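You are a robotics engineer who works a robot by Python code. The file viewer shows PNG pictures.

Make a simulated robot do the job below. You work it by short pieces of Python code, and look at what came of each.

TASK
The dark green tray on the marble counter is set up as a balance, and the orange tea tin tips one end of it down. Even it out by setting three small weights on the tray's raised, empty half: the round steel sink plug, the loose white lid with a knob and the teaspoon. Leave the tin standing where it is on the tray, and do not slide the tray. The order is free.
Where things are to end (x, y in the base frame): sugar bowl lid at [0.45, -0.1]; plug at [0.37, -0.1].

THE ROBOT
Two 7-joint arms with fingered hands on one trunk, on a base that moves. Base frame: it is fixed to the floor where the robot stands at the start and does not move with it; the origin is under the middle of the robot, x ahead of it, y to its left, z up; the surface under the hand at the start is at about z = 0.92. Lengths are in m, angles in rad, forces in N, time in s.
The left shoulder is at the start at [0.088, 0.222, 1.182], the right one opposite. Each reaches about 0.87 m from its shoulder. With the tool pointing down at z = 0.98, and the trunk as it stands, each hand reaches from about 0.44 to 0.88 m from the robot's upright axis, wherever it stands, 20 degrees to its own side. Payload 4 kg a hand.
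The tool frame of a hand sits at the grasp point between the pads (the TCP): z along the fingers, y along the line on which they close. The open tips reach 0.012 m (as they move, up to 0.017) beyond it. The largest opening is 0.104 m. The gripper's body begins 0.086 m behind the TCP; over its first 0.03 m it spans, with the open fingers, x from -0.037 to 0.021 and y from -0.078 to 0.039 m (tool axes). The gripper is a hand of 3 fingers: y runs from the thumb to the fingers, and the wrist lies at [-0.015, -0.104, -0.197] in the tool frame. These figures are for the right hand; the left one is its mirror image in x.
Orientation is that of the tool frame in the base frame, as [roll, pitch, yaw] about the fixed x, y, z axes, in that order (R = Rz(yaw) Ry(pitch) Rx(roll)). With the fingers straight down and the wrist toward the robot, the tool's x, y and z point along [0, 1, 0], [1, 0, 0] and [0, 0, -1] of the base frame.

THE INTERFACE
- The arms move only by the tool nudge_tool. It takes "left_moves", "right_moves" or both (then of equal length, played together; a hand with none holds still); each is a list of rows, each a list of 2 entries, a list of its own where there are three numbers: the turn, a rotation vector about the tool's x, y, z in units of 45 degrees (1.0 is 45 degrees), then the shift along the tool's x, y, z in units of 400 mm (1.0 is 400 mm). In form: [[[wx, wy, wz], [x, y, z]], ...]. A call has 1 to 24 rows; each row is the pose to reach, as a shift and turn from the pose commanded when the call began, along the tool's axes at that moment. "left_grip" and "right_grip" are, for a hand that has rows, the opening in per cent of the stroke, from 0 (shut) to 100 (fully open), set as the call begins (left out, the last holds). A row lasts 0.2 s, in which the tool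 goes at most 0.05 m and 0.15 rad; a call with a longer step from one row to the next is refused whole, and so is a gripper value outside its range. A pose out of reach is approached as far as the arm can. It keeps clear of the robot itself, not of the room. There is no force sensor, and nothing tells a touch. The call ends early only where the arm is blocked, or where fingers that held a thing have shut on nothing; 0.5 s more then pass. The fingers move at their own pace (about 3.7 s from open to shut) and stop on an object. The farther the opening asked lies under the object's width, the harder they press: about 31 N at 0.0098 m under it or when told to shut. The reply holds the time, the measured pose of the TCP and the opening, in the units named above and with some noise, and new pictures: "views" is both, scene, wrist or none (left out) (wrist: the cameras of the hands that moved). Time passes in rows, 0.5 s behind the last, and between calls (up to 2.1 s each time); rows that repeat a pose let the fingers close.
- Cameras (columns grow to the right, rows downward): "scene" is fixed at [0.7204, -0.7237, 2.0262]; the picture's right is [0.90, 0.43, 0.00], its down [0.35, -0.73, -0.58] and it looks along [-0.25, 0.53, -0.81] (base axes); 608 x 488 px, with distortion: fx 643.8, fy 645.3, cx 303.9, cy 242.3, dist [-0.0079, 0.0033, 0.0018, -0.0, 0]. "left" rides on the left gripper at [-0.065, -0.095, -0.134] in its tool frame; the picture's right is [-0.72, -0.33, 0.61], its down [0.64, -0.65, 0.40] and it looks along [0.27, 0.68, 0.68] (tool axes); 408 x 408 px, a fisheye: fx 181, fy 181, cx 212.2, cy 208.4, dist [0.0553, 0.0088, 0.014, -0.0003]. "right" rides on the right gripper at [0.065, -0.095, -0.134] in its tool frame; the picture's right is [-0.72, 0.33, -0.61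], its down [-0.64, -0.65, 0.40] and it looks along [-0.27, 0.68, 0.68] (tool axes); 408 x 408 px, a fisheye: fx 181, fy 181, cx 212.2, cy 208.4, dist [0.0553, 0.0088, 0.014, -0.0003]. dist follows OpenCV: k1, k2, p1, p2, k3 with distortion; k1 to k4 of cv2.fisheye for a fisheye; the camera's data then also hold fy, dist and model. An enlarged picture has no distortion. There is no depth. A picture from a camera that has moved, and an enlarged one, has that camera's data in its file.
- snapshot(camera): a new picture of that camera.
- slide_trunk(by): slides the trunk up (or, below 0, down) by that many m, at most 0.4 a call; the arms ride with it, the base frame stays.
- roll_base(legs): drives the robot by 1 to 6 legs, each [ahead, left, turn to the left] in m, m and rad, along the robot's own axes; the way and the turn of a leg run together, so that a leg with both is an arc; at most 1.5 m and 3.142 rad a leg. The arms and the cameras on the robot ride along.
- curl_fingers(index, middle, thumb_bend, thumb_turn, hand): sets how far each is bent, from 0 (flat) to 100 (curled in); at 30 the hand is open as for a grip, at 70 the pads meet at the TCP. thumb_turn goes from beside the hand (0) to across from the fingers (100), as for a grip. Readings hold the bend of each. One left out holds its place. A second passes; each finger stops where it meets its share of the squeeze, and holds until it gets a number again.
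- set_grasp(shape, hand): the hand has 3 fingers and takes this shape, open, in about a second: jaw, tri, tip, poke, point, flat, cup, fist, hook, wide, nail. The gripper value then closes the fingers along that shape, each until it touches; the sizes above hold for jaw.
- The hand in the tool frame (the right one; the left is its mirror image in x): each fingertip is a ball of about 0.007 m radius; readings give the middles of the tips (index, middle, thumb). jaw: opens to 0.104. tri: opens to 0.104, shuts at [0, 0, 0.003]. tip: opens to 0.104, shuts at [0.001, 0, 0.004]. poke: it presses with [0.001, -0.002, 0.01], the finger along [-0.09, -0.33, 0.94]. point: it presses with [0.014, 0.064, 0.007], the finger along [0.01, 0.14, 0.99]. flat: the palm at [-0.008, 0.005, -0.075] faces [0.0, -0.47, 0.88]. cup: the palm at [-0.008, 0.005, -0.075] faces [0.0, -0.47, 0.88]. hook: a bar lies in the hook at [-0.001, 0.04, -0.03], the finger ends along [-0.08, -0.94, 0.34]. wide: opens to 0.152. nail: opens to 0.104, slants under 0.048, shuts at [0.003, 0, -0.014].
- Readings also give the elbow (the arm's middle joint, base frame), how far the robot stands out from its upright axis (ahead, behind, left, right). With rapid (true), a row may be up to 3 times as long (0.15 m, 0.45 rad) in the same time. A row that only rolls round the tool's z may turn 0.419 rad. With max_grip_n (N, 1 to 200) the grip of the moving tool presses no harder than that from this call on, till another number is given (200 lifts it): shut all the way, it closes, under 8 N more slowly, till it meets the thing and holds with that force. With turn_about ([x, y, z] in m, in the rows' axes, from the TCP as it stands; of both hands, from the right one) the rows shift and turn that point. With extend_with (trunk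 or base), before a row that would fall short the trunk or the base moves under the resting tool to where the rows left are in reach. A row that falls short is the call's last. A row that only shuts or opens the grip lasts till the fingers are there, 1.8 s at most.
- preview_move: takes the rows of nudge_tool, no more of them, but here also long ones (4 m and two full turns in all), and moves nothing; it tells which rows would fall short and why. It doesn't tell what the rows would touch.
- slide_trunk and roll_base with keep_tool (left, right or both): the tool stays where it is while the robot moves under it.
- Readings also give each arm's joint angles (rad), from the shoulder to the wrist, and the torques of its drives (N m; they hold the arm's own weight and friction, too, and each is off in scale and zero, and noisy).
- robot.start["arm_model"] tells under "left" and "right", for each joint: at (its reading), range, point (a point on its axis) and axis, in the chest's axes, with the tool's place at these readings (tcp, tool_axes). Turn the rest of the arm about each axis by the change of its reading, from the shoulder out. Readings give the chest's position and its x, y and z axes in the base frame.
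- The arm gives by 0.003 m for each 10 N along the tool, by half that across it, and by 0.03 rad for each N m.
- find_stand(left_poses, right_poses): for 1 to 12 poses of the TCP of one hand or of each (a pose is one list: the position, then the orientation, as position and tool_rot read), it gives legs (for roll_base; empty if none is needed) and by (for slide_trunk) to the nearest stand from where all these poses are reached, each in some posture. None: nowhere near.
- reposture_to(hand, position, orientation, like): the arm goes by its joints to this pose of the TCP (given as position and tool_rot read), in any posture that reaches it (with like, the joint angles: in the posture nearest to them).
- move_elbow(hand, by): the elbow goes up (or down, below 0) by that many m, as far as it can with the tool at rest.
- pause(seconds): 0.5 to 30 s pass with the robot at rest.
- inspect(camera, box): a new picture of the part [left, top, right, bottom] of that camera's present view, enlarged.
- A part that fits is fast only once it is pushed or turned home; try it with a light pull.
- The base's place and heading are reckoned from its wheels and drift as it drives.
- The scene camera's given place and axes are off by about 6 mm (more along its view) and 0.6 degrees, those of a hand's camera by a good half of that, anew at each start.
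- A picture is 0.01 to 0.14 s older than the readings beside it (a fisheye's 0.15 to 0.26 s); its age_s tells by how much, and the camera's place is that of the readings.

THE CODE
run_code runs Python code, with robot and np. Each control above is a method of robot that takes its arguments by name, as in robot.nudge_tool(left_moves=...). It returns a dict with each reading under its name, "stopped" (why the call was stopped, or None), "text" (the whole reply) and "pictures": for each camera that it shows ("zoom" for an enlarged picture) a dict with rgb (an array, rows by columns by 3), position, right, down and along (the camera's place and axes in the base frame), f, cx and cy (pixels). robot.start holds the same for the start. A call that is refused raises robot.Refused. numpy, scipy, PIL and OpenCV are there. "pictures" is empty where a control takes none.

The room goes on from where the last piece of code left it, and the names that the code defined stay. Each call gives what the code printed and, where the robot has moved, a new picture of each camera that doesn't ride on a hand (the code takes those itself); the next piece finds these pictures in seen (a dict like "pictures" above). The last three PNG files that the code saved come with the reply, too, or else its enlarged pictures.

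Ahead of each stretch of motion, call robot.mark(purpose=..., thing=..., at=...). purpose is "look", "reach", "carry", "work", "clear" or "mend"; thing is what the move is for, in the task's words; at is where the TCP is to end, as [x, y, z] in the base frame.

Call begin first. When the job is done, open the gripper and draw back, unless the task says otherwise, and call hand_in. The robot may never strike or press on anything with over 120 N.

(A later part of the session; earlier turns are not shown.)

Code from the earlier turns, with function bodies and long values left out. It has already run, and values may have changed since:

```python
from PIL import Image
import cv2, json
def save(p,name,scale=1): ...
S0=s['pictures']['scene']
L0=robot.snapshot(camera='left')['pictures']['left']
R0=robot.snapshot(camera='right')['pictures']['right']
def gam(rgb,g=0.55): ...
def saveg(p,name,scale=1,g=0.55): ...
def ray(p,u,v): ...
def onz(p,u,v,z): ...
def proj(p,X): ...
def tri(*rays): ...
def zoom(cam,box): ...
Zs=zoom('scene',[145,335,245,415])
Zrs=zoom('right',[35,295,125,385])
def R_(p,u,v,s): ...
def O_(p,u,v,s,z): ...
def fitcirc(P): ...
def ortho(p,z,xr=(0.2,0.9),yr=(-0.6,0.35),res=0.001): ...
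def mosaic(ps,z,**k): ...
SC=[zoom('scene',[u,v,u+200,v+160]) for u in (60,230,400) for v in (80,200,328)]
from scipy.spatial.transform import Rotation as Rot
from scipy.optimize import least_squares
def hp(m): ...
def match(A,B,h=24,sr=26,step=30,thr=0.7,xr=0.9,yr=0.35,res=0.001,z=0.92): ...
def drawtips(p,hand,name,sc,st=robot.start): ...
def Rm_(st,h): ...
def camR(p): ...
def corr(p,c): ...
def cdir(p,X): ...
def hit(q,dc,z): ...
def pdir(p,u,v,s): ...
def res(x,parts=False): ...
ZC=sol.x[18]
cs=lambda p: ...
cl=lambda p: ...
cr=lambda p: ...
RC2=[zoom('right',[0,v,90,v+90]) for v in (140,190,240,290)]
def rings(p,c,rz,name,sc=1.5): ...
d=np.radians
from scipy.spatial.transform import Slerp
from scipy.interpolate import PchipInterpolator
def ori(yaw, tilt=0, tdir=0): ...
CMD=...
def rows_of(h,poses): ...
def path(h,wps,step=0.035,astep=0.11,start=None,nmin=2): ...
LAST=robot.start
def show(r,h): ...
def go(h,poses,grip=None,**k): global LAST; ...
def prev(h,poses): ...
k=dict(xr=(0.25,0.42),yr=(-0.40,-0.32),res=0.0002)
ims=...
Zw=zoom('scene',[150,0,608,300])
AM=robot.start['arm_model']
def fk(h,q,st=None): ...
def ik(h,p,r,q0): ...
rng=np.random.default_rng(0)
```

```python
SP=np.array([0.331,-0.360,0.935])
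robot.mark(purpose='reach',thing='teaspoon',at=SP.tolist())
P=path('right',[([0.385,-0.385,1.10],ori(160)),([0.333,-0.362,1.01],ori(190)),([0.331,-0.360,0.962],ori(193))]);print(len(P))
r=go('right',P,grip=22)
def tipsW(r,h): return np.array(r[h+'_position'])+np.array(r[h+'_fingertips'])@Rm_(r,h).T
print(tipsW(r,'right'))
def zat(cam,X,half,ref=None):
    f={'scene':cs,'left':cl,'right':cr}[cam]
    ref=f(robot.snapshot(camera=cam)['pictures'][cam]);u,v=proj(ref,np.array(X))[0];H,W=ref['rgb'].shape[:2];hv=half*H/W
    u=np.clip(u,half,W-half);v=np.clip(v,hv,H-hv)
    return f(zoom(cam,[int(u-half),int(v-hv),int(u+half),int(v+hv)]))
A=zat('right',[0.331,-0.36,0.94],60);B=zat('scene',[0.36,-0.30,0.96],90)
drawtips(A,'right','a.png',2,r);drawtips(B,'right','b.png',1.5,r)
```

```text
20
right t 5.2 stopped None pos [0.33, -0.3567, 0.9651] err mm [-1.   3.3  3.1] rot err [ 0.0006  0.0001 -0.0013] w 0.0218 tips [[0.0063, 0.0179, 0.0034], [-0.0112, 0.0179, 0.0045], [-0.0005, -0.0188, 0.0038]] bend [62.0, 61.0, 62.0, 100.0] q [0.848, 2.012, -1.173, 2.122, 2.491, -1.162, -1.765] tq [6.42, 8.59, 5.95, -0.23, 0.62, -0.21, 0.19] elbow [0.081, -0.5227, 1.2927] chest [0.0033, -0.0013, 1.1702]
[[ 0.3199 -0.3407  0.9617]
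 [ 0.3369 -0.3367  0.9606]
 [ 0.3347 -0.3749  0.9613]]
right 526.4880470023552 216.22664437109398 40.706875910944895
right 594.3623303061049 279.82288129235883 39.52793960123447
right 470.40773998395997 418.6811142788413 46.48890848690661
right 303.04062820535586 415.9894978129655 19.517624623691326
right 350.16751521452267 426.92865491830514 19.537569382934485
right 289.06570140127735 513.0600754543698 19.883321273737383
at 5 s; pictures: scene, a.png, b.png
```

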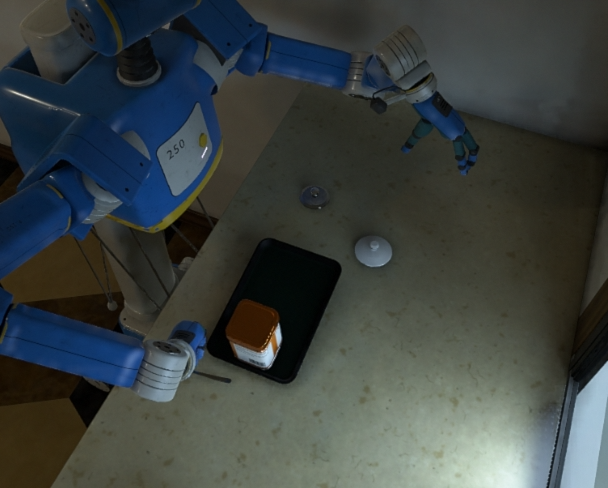

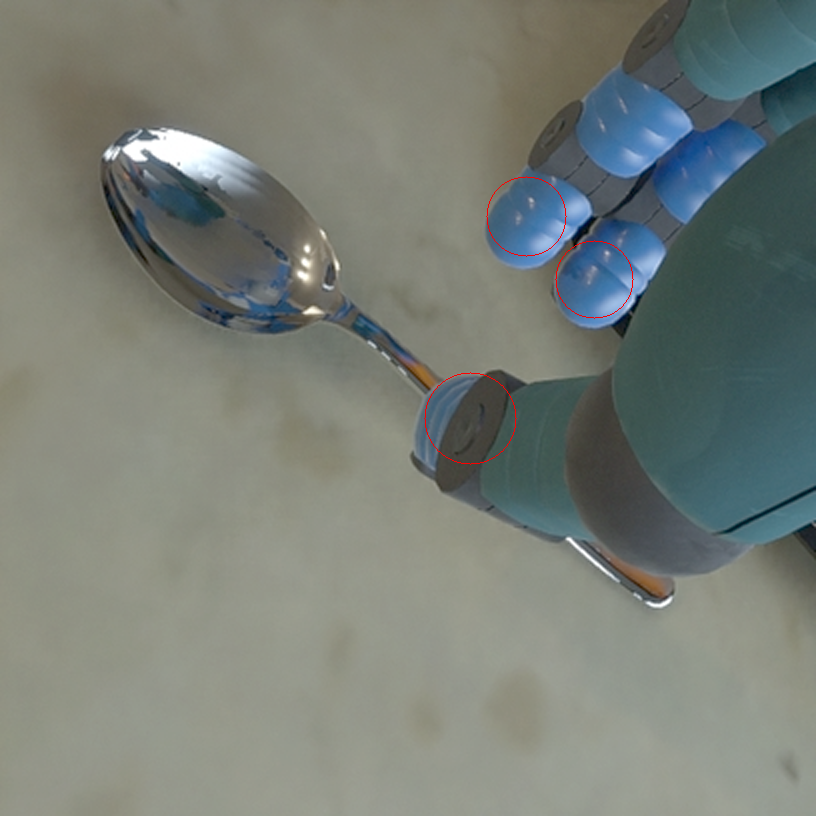

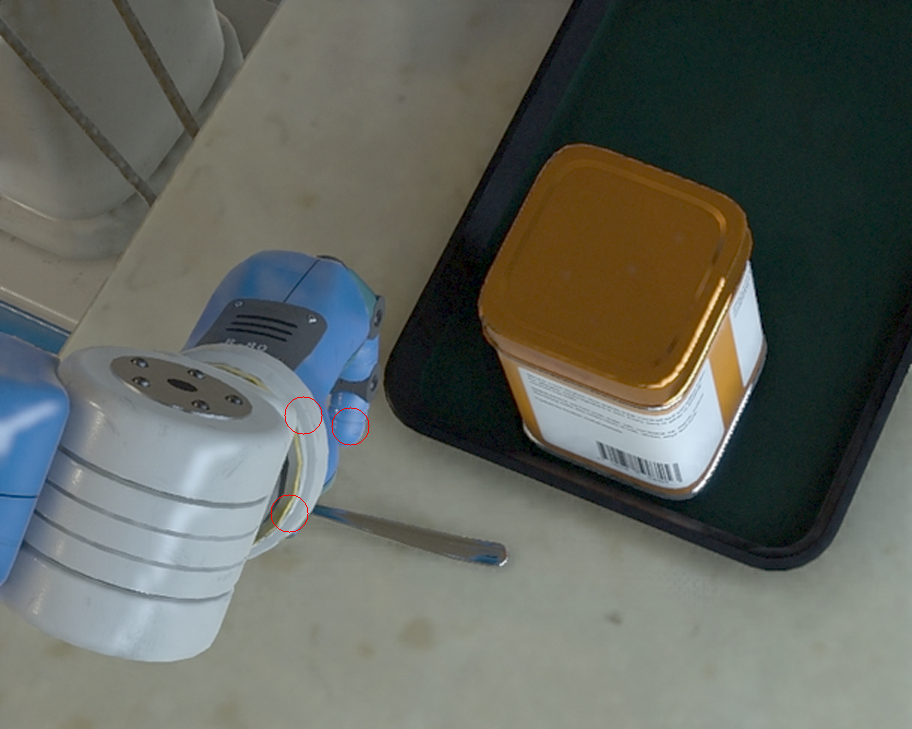

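```python
# tool pose from a hand camera's reported place
OFF={h:(Rm_(robot.start,h).T@(p['position']-np.array(robot.start[h+'_position'])),Rm_(robot.start,h).T@camR(p)) for h,p in (('left',L0),('right',R0))}
print(OFF['right'][0],OFF['left'][0])
def tool_now(h):
    p=robot.snapshot(camera=h)['pictures'][h];Rt=camR(p)@OFF[h][1].T
    return p['position']-Rt@OFF[h][0],Rot.from_matrix(Rt)
print(tool_now('right')[0],fk('right',r['right_joint angles'])[0])
A=zat('right',[0.331,-0.36,0.94],60)
def marks(p,pts,name,sc=2,g=.55):
    im=cv2.resize(gam(p['rgb'],g),None,fx=sc,fy=sc,interpolation=cv2.INTER_CUBIC)
    for u,v in proj(p,np.array(pts)): cv2.drawMarker(im,(int((u+.5)*sc),int((v+.5)*sc)),(255,0,0),cv2.MARKER_CROSS,12,1)
    Image.fromarray(im).save(name)
marks(A,[[0.33,-0.3602,0.932],[0.314,-0.3637,0.934],[0.35,-0.356,0.93],[0.398,-0.3444,0.9225],[0.2645,-0.374,0.929]],'a.png')
print('neck',tri(R_(cs(Zs),345,311,1.5),R_(cr(Zrs),526,328,2),R_(A,343,311,2)))
print('tip',tri(R_(cs(Zs),116,279,1.5),R_(cr(Zrs),405,537,2),R_(A,110,143,2)))
print('end',tri(R_(cs(Zs),786,418,1.5),R_(cr(Zrs),673,54,2),R_(A,671,599,2)))
def oray(p,col,row):
    X=np.array([0.6-row*.0005,0.18-col*.0005,ZC]);v=X-p['position'];return p['position'],v/np.linalg.norm(v)
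for a,b in (((871,339),(631,269)),((822,313),(680,238)),((903,398),(568,274))): print('tin spot',tri(oray(cr(R0),*a),R_(B,*b,1.5)))
Zt2=cs(zoom('scene',[180,230,380,390]))
k=dict(xr=(0.3,0.52),yr=(-0.34,-0.02),res=0.0005)
Image.fromarray(gam(np.vstack([ortho(Zt2,1.03,**k)[0],mosaic([cr(p) for p in RC2],1.03,**k)[0]]),.45)).save('b.png')
Rn=cr(robot.snapshot(camera='right')['pictures']['right']);saveg(Rn,'c.png',2)
```

```text
[ 0.0662 -0.0955 -0.1352] [-0.0645 -0.096  -0.1339]
[ 0.3315 -0.3563  0.9622] [ 0.3291 -0.3566  0.9655]
neck (array([ 0.3132, -0.3645,  0.9357]), [np.float64(0.0006901147143734994), np.float64(0.0001659164691887654), np.float64(0.0005835391315992358)])
tip (array([ 0.2663, -0.3754,  0.9318]), [np.float64(0.0021295678789353236), np.float64(0.0013550806347241704), np.float64(0.001463892448732075)])
end (array([ 0.4021, -0.3433,  0.9257]), [np.float64(0.0006416890903358247), np.float64(0.0009994090486570167), np.float64(0.000745820046232034)])
tin spot (array([ 0.4232, -0.275 ,  1.043 ]), [np.float64(2.1107104597215647e-05), np.float64(2.1107104597280418e-05)])
tin spot (array([ 0.4325, -0.2577,  1.0428]), [np.float64(0.0006446814936731532), np.float64(0.0006446814936730072)])
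tin spot (array([ 0.4035, -0.2852,  1.0405]), [np.float64(0.0005835122527870813), np.float64(0.00058351225278708)])
at 5 s; pictures: a.png, b.png, c.png
```

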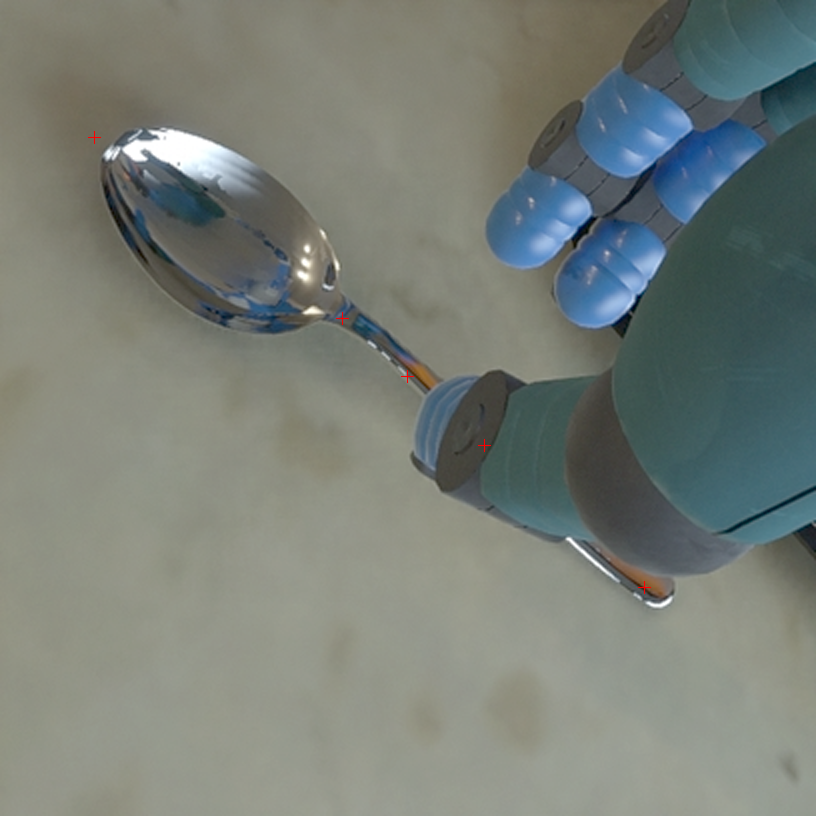

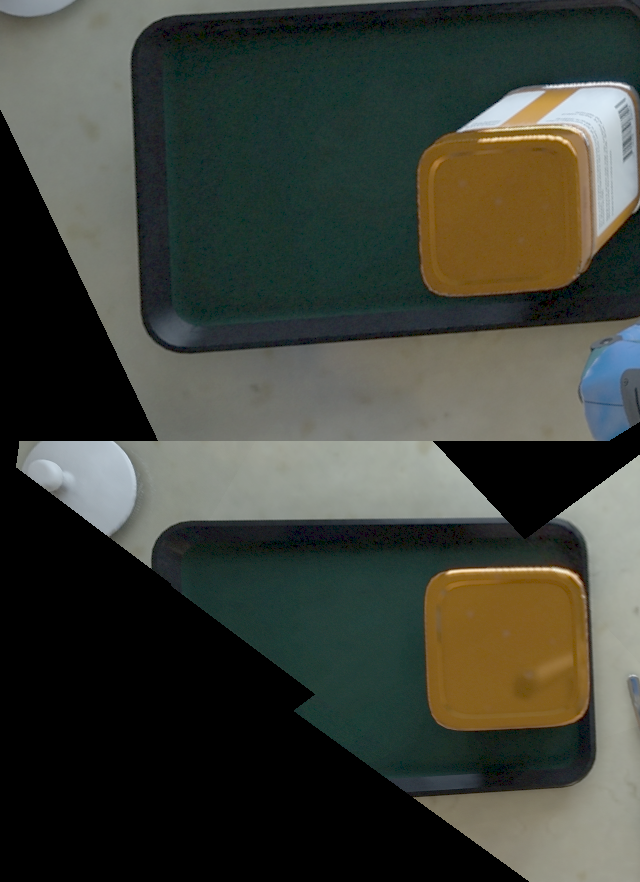

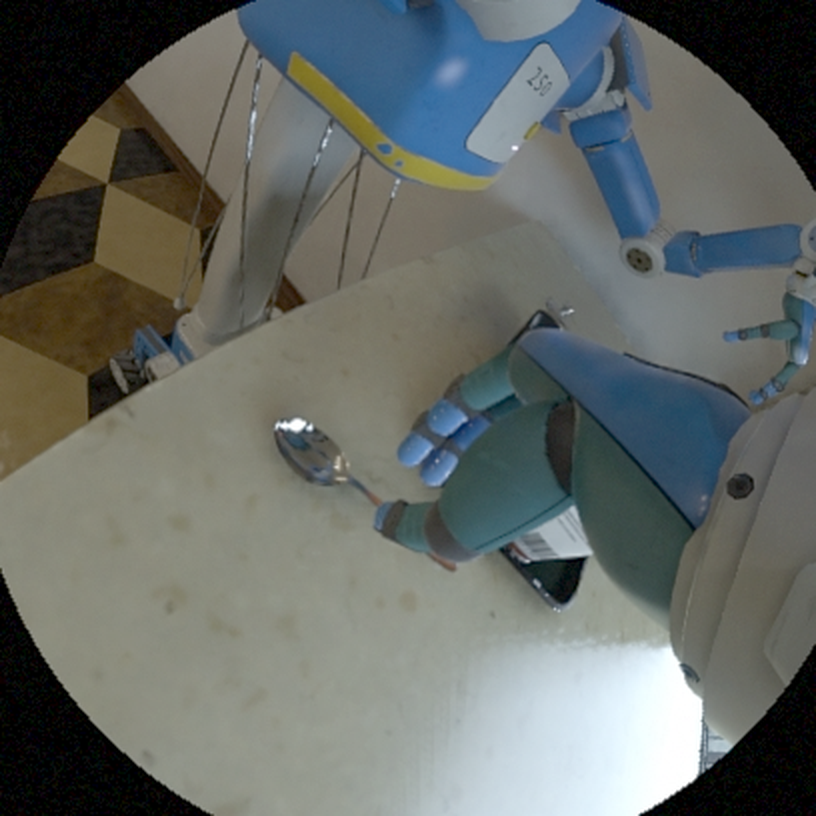

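```python
OFF['right']=(np.array([0.065,-0.095,-0.134]),OFF['right'][1]);OFF['left']=(np.array([-0.065,-0.095,-0.134]),OFF['left'][1])
CMD['right'][0]=np.array([0.3303,-0.3568,0.9642])
G=np.array([0.331,-0.3601,0.9362])
P=path('right',[(G,ori(193))],step=0.010)
r=go('right',P);print(tipsW(r,'right'))
if np.linalg.norm(np.array(r['right_position'])-G)<0.0035:
    r=go('right',[P[-1]],grip=0,max_grip_n=6);print(tipsW(r,'right'))
A=zat('right',[0.331,-0.36,0.94],65);saveg(A,'a.png',2);print(tool_now('right')[0])
B=zat('scene',[0.34,-0.36,0.94],50);saveg(B,'b.png',1.5)
```

```text
right t 6.4 stopped None pos [0.3319, -0.3613, 0.9362] err mm [ 0.9 -1.2  0. ] rot err [0.0021 0.0025 0.0007] w 0.0218 tips [[0.0063, 0.0179, 0.0034], [-0.0112, 0.0179, 0.0045], [-0.0005, -0.0188, 0.0038]] bend [62.0, 61.0, 62.0, 100.0] q [0.81, 1.969, -1.204, 2.101, 2.457, -1.114, -1.798] tq [6.15, 8.64, 5.61, -0.23, 0.59, -0.13, 0.16] elbow [0.0897, -0.5261, 1.2795] chest [0.0035, -0.0015, 1.1702]
[[ 0.3217 -0.3453  0.9329]
 [ 0.3388 -0.3413  0.9317]
 [ 0.3366 -0.3795  0.9324]]
right t 8.2 stopped None pos [0.3315, -0.3611, 0.9386] err mm [ 0.5 -1.   2.4] rot err [ 0.0006  0.0001 -0.0013] w 0.0033 tips [[0.0053, 0.0057, 0.0027], [-0.0109, 0.0067, 0.004], [-0.0005, -0.0088, 0.0018]] bend [71.0, 70.0, 68.0, 100.0] q [0.81, 1.969, -1.204, 2.101, 2.457, -1.115, -1.796] tq [5.94, 8.3, 5.15, 0.23, 0.47, -0.12, 0.17] elbow [0.0901, -0.5303, 1.2825] chest [0.0033, -0.0012, 1.1702]
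[[ 0.3251 -0.3567  0.9359]
 [ 0.3406 -0.3521  0.9346]
 [ 0.334  -0.3696  0.9368]]
[ 0.3308 -0.3616  0.9372]
at 8 s; pictures: scene, a.png, b.png
```

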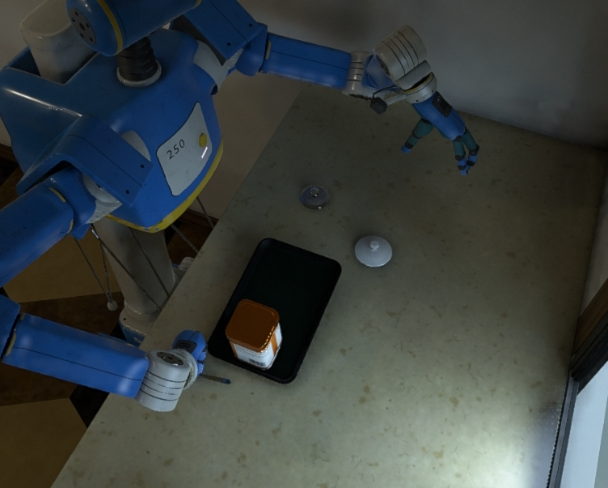

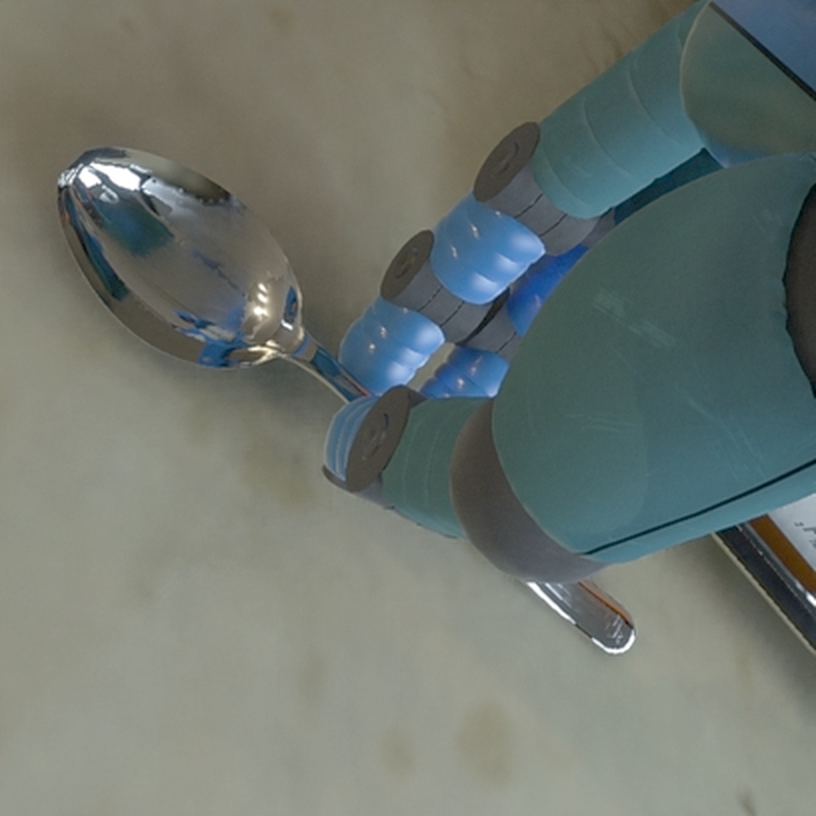

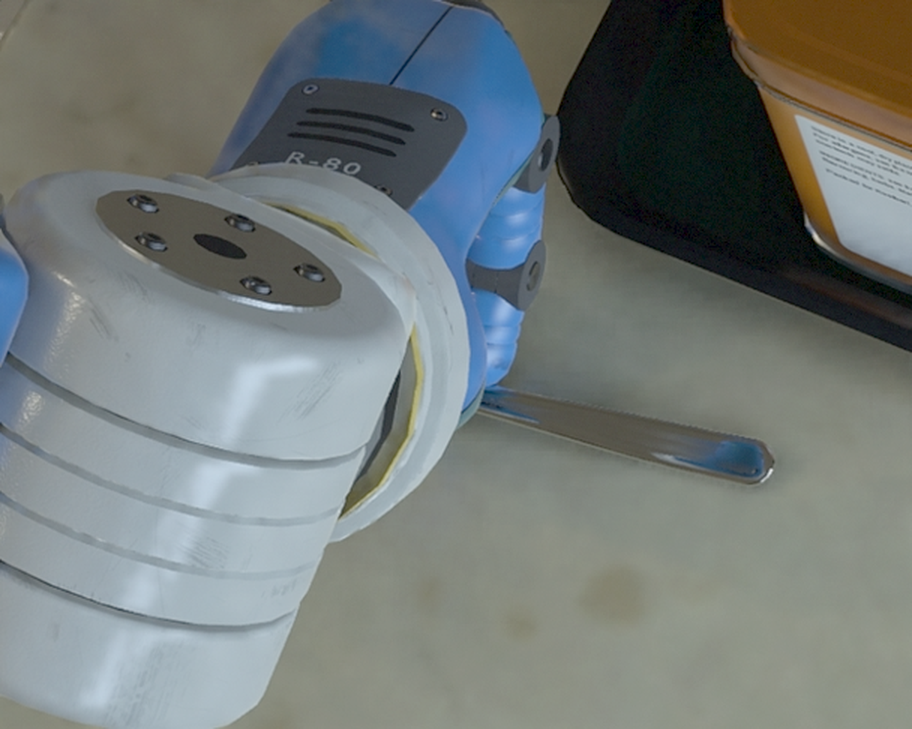

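```python
A_grip=A
robot.mark(purpose='carry',thing='teaspoon',at=[0.406,-0.155,0.957])
P=path('right',[([0.331,-0.3601,0.975],ori(193))],step=0.009)
r=go('right',P)
A=zat('right',[0.331,-0.36,0.979],65);saveg(A,'a.png',2);print(tool_now('right')[0])
B=zat('scene',[0.34,-0.36,0.97],50);saveg(B,'b.png',1.5)
```

```text
right t 9.3 stopped stopped in row 5 (right hand): the held thing left the tool; the commanded pose is now the measured one pos [0.3314, -0.3586, 0.9714] err mm [ 0.4  1.5 -3.6] rot err [ 0.0006  0.0001 -0.0013] w 0.0 tips [[0.0062, 0.0044, 0.0041], [-0.0105, 0.0026, 0.0051], [0.0001, -0.0057, 0.0035]] bend [70.0, 71.0, 70.0, 100.0] q [0.848, 2.021, -1.157, 2.114, 2.501, -1.183, -1.766] tq [6.0, 8.41, 5.92, -0.32, 0.68, -0.22, 0.15] elbow [0.0793, -0.5212, 1.2938] chest [0.0033, -0.0012, 1.1702]
[ 0.332  -0.3613  0.9719]
at 9 s; pictures: scene, a.png, b.png
```

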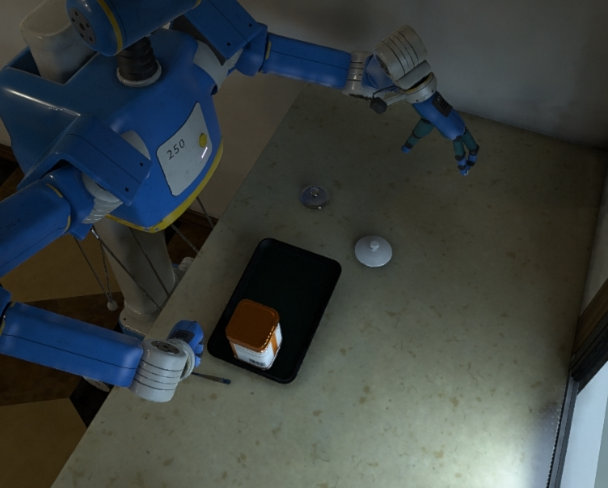

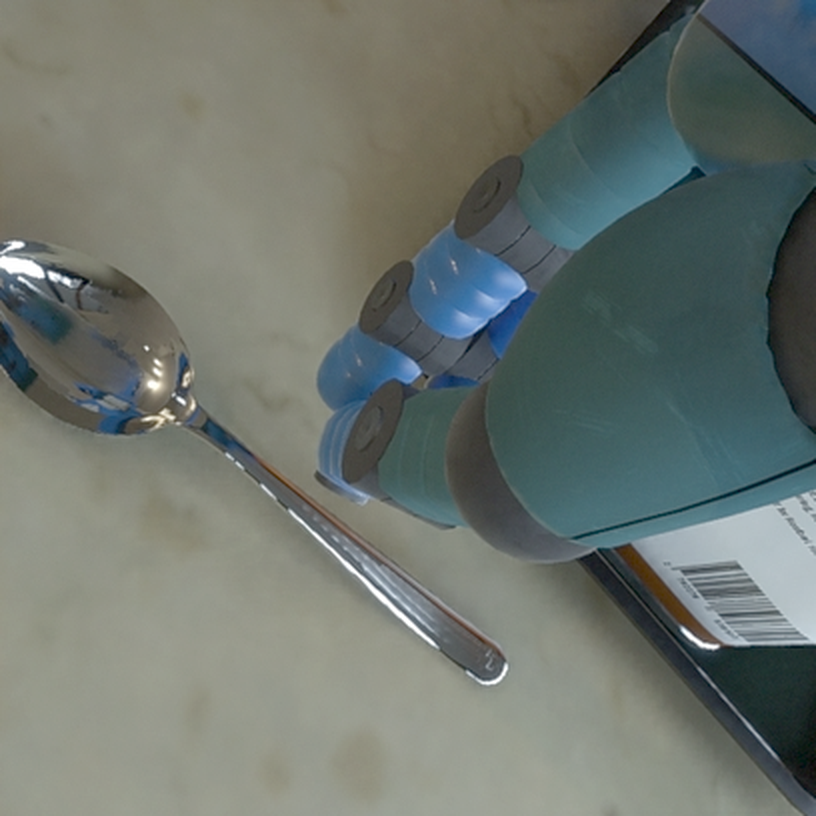

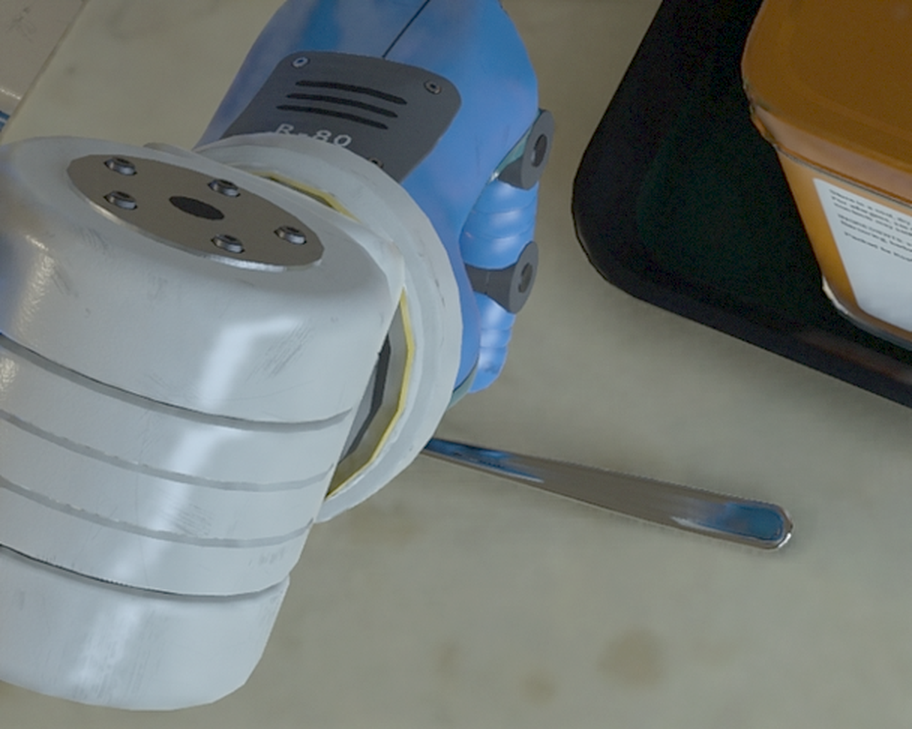

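```python
A=zat('right',[0.331,-0.36,0.93],60);B=zat('scene',[0.34,-0.36,0.93],50)
print([tool_now('right')[0] for _ in range(2)],fk('right',r['right_joint angles'])[0])
k=dict(xr=(0.25,0.42),yr=(-0.40,-0.32),res=0.0002)
ims=[]
for z in (0.924,0.933):
    ims+=[ortho(B,z,**k)[0],ortho(A,z,**k)[0]]
Image.fromarray(gam(np.hstack(ims))).save('a.png')
# locate the hand camera against the marble
def locate(cam,boxes,xr,yr):
    f={'left':cl,'right':cr}[cam];ps=[f(zoom(cam,b)) for b in boxes];k=dict(xr=xr,yr=yr,res=0.001)
    Ma=mosaic([cs(p) for p in SC],ZC,**k)[0];Mb=mosaic(ps,ZC,**k)[0]
    m=match(Ma,Mb,h=18,sr=8,step=12,thr=0.75,xr=xr[1],yr=yr[1],z=ZC);dc=cdir(ps[0],m[:,3:])
    def g(c): return np.r_[((hit(corr(ps[0],c),dc,ZC)-m[:,:3])[:,:2]/.0007).ravel(),c[:3]/.003,c[3:]/.005]
    s=least_squares(g,np.zeros(6),loss='soft_l1',x_scale=.003)
    print('n',len(m),'cam shift (base) mm',camR(ps[0])@s.x[:3]*1000,'rot',camR(ps[0])@s.x[3:],'rms',np.median(np.abs(s.fun))*.7)
    return s.x,np.hstack([Ma,Mb])
c,M=locate('right',[[u,v,u+110,v+110] for u in (50,130,210) for v in (190,270)],(0.2,0.5),(-0.55,-0.28))
Image.fromarray(gam(M)).resize((1080,600)).save('b.png');saveg(A,'c.png',2)
```

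```text
[array([ 0.332 , -0.3613,  0.9719]), array([ 0.332 , -0.3613,  0.9719])] [ 0.3299 -0.3594  0.9725]
n 132 cam shift (base) mm [-2.3697  1.7734 -0.9683] rot [-0.0038  0.0017  0.0016] rms 0.20893070229505148
at 9 s; pictures: a.png, b.png, c.png
```

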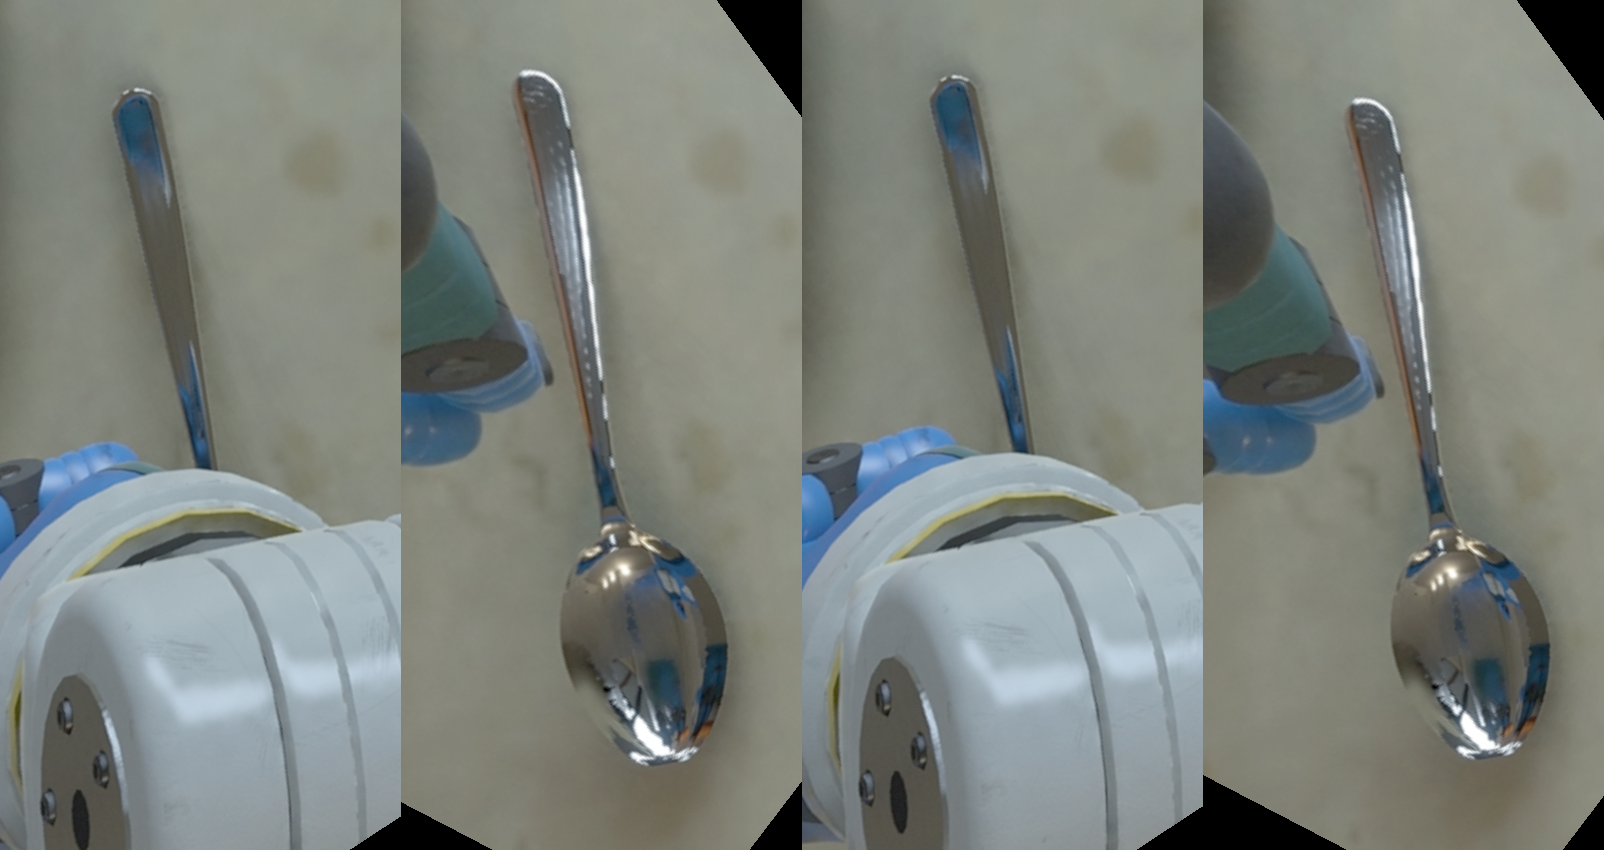

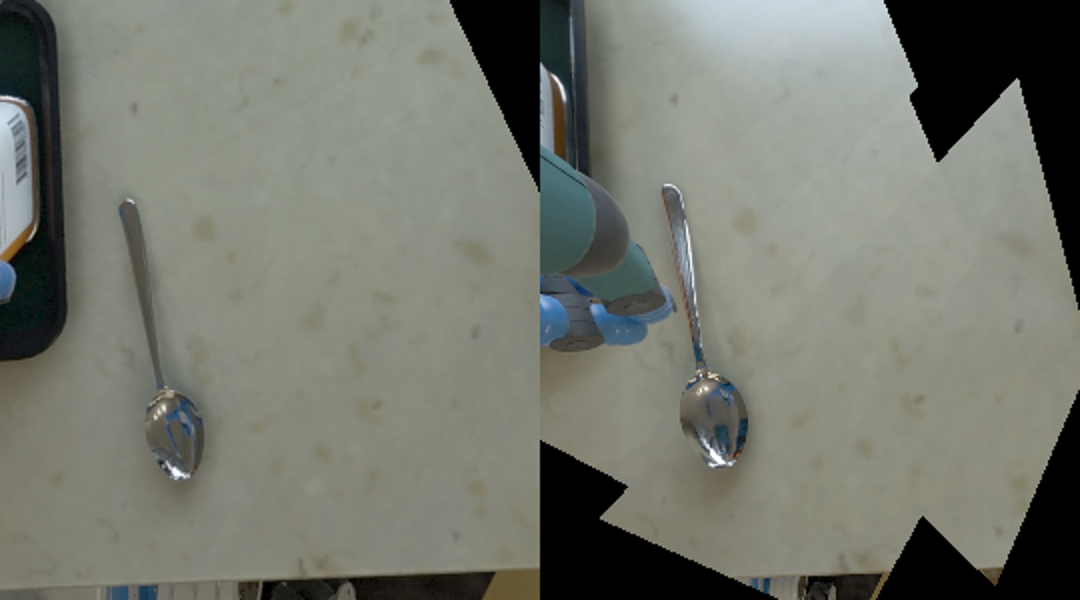

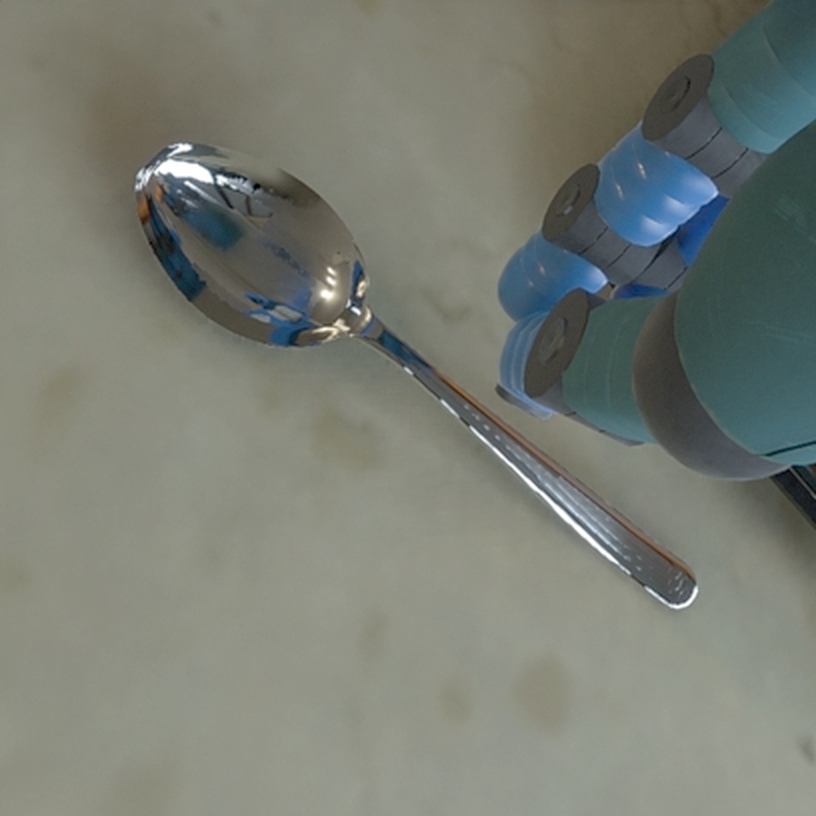

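```python
CMD['right'][0]=np.array([0.3305,-0.3600,0.9708])
G=np.array([0.331,-0.3632,0.9325])
robot.mark(purpose='mend',thing='teaspoon',at=G.tolist())
P=path('right',[(G,ori(193))],step=0.008)
r=go('right',P,grip=20);print(tipsW(r,'right'),tool_now('right')[0])
c,M=locate('right',[[u,v,u+110,v+110] for u in (50,130,210) for v in (190,270)],(0.2,0.5),(-0.55,-0.28))
A=cr(zoom('right',[125,185,255,315]));saveg(A,'a.png',2)
```

```text
right t 11.0 stopped None pos [0.3317, -0.3631, 0.9327] err mm [0.7 0.1 0.2] rot err [0.0021 0.0025 0.0007] w 0.0218 tips [[0.006, 0.017, 0.0039], [-0.011, 0.0172, 0.0042], [-0.0005, -0.0184, 0.0031]] bend [62.0, 62.0, 61.0, 100.0] q [0.794, 1.96, -1.199, 2.091, 2.456, -1.11, -1.805] tq [6.19, 9.25, 5.5, -0.31, 0.54, -0.16, 0.17] elbow [0.0879, -0.5277, 1.2823] chest [0.0034, -0.0014, 1.1702]
[[ 0.322  -0.3479  0.9289]
 [ 0.3385 -0.3439  0.9285]
 [ 0.3363 -0.3809  0.9296]] [ 0.3318 -0.3642  0.9324]
n 74 cam shift (base) mm [-1.3888  2.4869  1.9992] rot [ 0.0004  0.0031 -0.0016] rms 0.17976526660590242
at 11 s; pictures: scene, a.png
```

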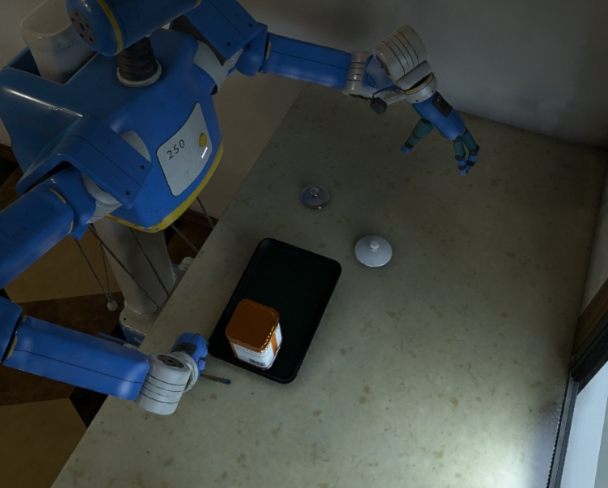

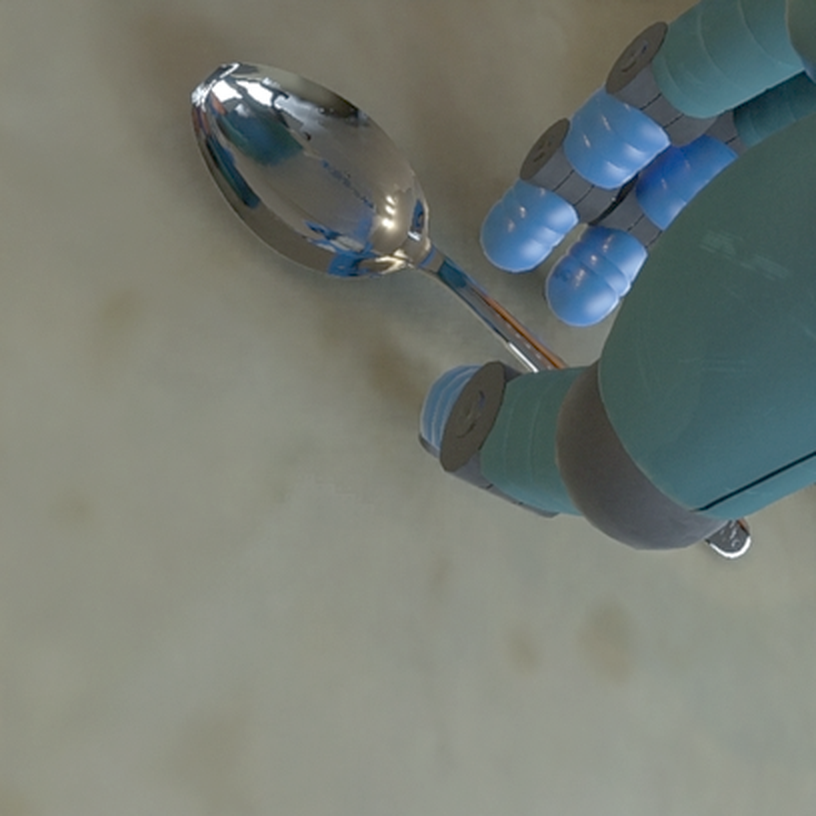

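```python
A_open=corr(A,c)
G=np.array([0.331,-0.3634,0.9313])
r=go('right',[(G,ori(193))],grip=0,max_grip_n=5);print(tipsW(r,'right'),tool_now('right')[0])
A=cr(zoom('right',[125,185,255,315]));saveg(A,'a.png',2);A_grip=A
B=zat('scene',[0.34,-0.36,0.94],50);saveg(B,'b.png',1.5)
```

```text
right t 11.7 stopped None pos [0.3324, -0.3622, 0.9327] err mm [1.4 1.2 1.4] rot err [ 0.0021  0.0025 -0.0013] w 0.0108 tips [[0.0056, 0.0126, 0.0051], [-0.0109, 0.0111, 0.0046], [-0.0005, -0.0133, 0.0025]] bend [66.0, 67.0, 64.0, 100.0] q [0.794, 1.962, -1.201, 2.091, 2.457, -1.11, -1.806] tq [6.17, 9.49, 4.97, -0.55, 0.14, -0.15, 0.11] elbow [0.0879, -0.5277, 1.2823] chest [0.0032, -0.0008, 1.1703]
[[ 0.3241 -0.3512  0.9276]
 [ 0.3405 -0.3489  0.9281]
 [ 0.3359 -0.375   0.9302]] [ 0.3314 -0.3642  0.9326]
at 12 s; pictures: scene, a.png, b.png
```

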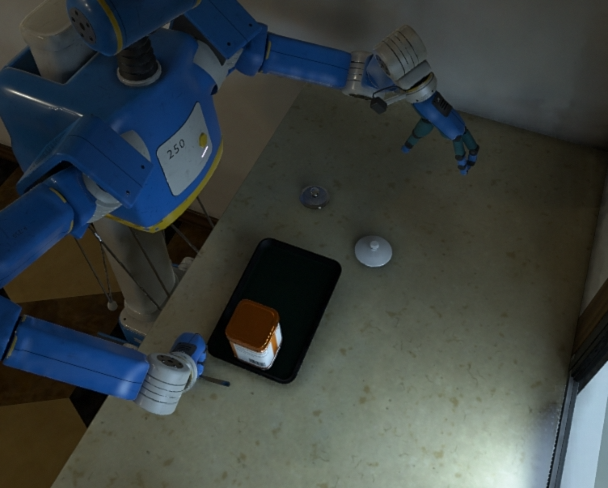

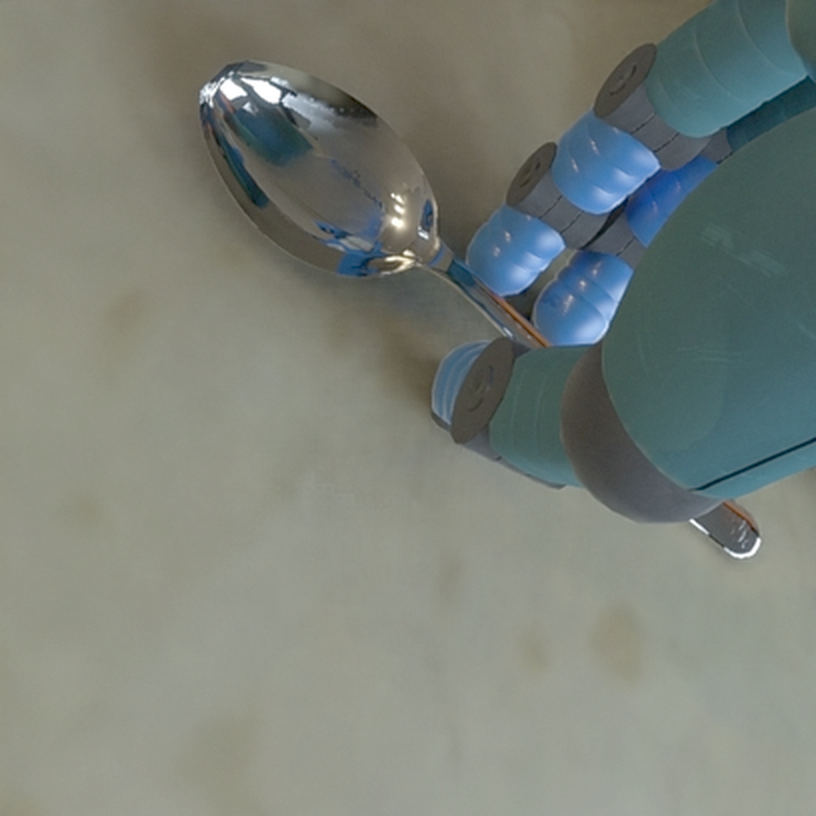

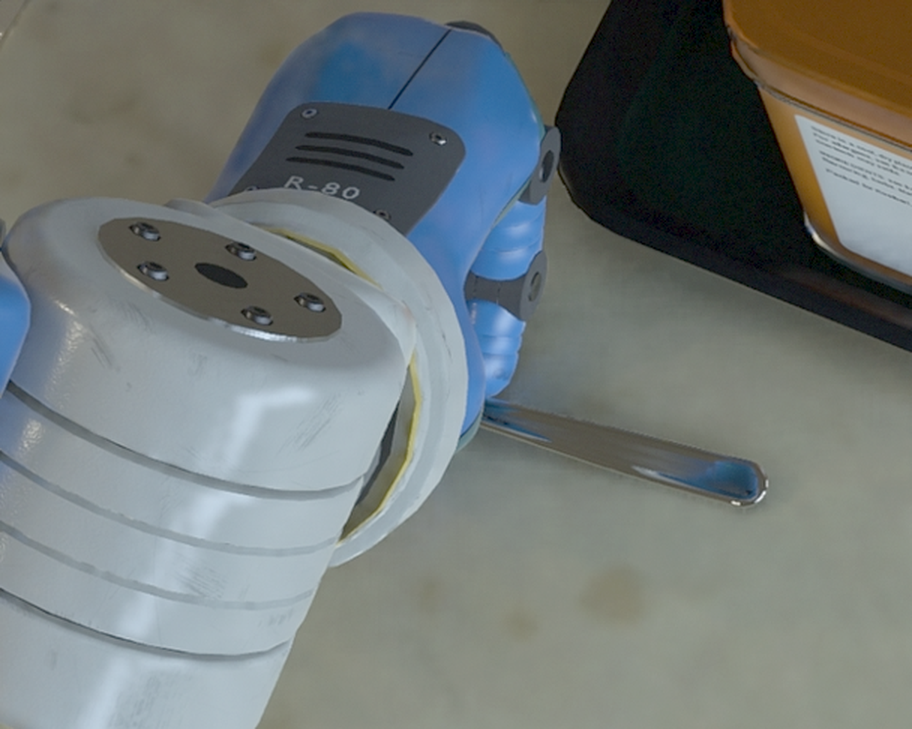

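```python
r=go('right',[(G,ori(193))],grip=0);print(tipsW(r,'right'),tool_now('right')[0])
A=cr(zoom('right',[125,185,255,315]));saveg(A,'a.png',2);A_grip=A
B=zat('scene',[0.34,-0.36,0.94],50);saveg(B,'b.png',1.5)
saveg(zoom('right',[185,212,225,252]),'c.png',2)
```

```text
right t 12.5 stopped None pos [0.3323, -0.3634, 0.9315] err mm [1.3 0.  0.2] rot err [ 0.0006  0.0001 -0.0013] w 0.0036 tips [[0.006, 0.0053, 0.0042], [-0.0105, 0.0062, 0.0039], [0.0003, -0.0115, 0.0018]] bend [70.0, 70.0, 67.0, 100.0] q [0.792, 1.962, -1.201, 2.089, 2.456, -1.11, -1.81] tq [5.22, 8.29, 5.01, -0.02, 0.34, -0.2, 0.11] elbow [0.0918, -0.5276, 1.2833] chest [0.0016, -0.0002, 1.1715]
[[ 0.3253 -0.3596  0.9273]
 [ 0.3411 -0.355   0.9276]
 [ 0.3346 -0.3747  0.9297]] [ 0.3313 -0.3649  0.9315]
at 13 s; pictures: scene, a.png, b.png, c.png
```

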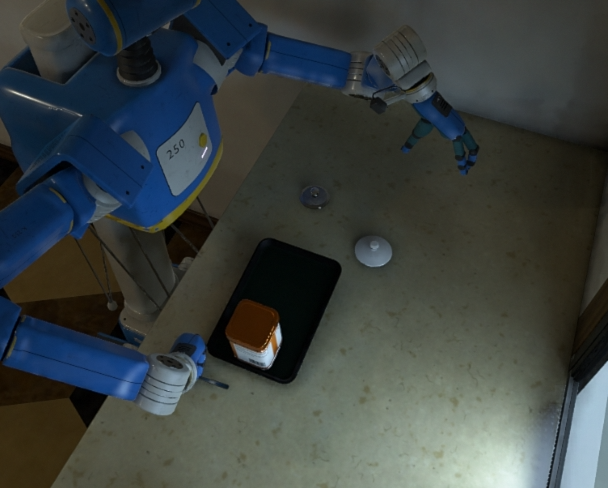

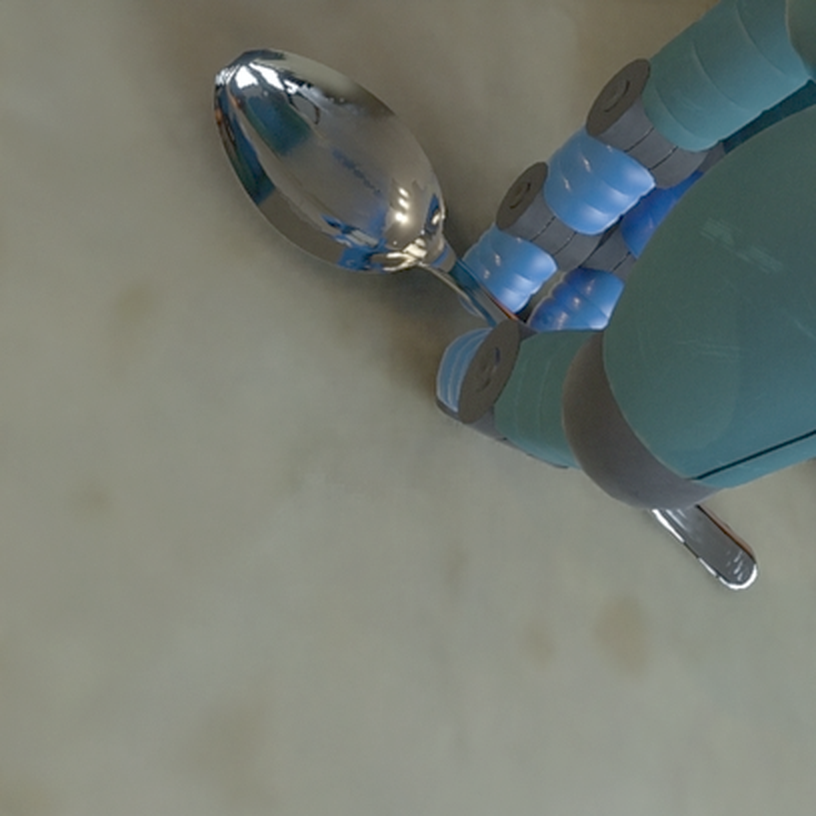

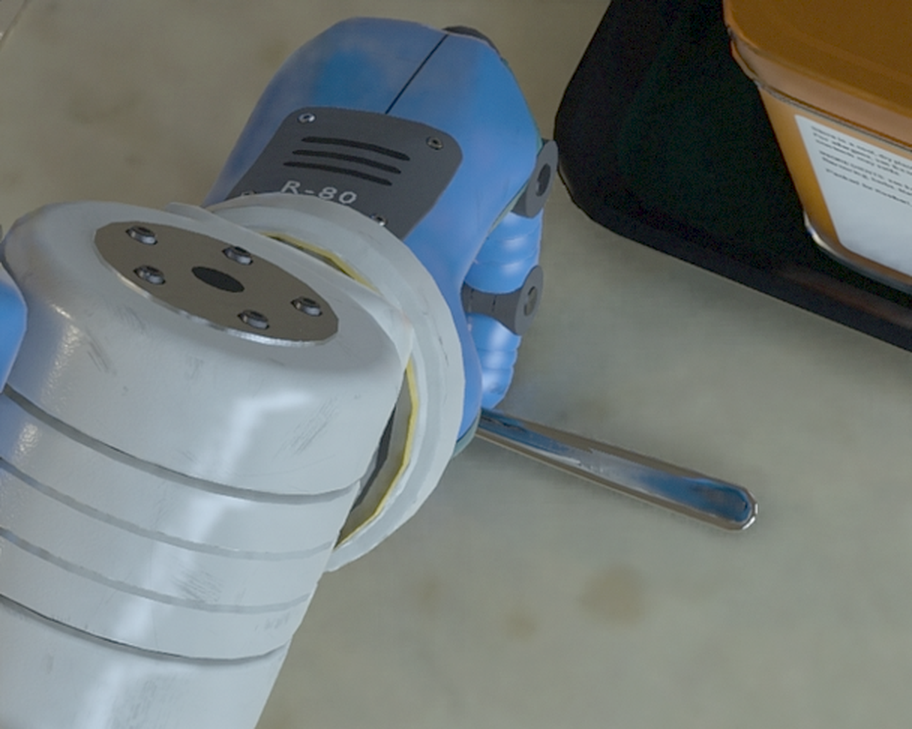

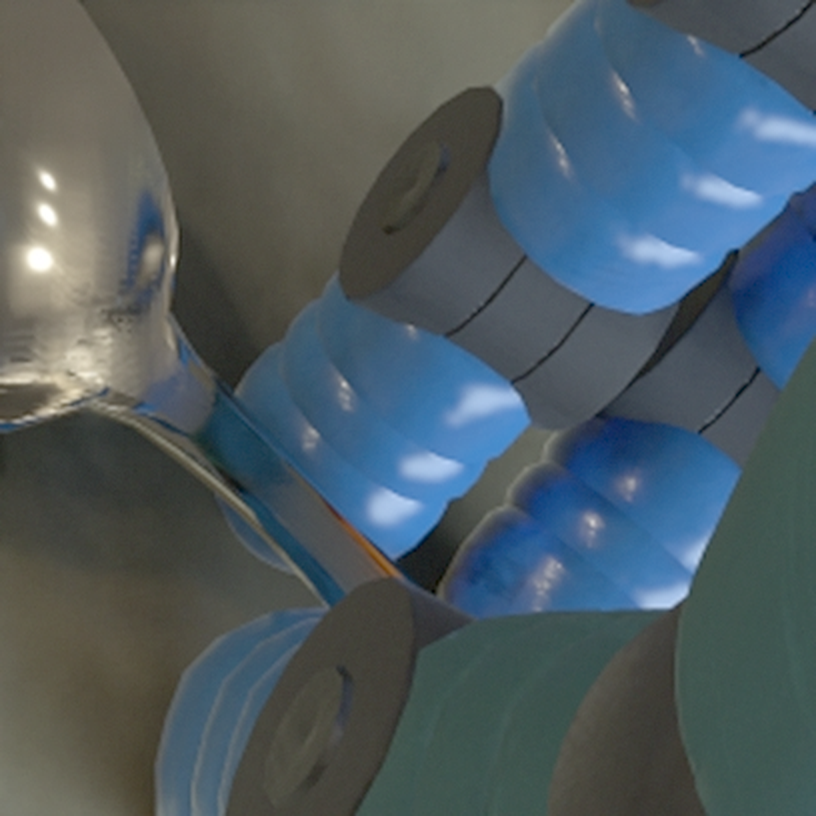

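```python
robot.mark(purpose='carry',thing='teaspoon',at=[0.406,-0.155,0.954])
P=path('right',[([0.331,-0.3634,0.965],ori(193))],step=0.008)
r=go('right',P)
A=cr(zoom('right',[125,185,255,315]));saveg(A,'a.png',2);print(tool_now('right')[0])
B=zat('scene',[0.34,-0.36,0.96],50);saveg(B,'b.png',1.5)
```

```text
right t 14.0 stopped None pos [0.3322, -0.365, 0.9653] err mm [ 1.2 -1.6  0.3] rot err [ 0.0006  0.0001 -0.0013] w 0.0 tips [[0.0061, 0.0027, 0.0042], [-0.0109, 0.0013, 0.0033], [-0.0005, -0.0073, 0.0026]] bend [70.0, 71.0, 71.0, 100.0] q [0.829, 2.012, -1.157, 2.098, 2.499, -1.18, -1.784] tq [5.97, 8.21, 5.75, -0.77, 0.58, -0.25, 0.11] elbow [0.0796, -0.5232, 1.292] chest [0.0019, -0.0003, 1.1715]
[ 0.3321 -0.3654  0.9653]
at 14 s; pictures: scene, a.png, b.png
```

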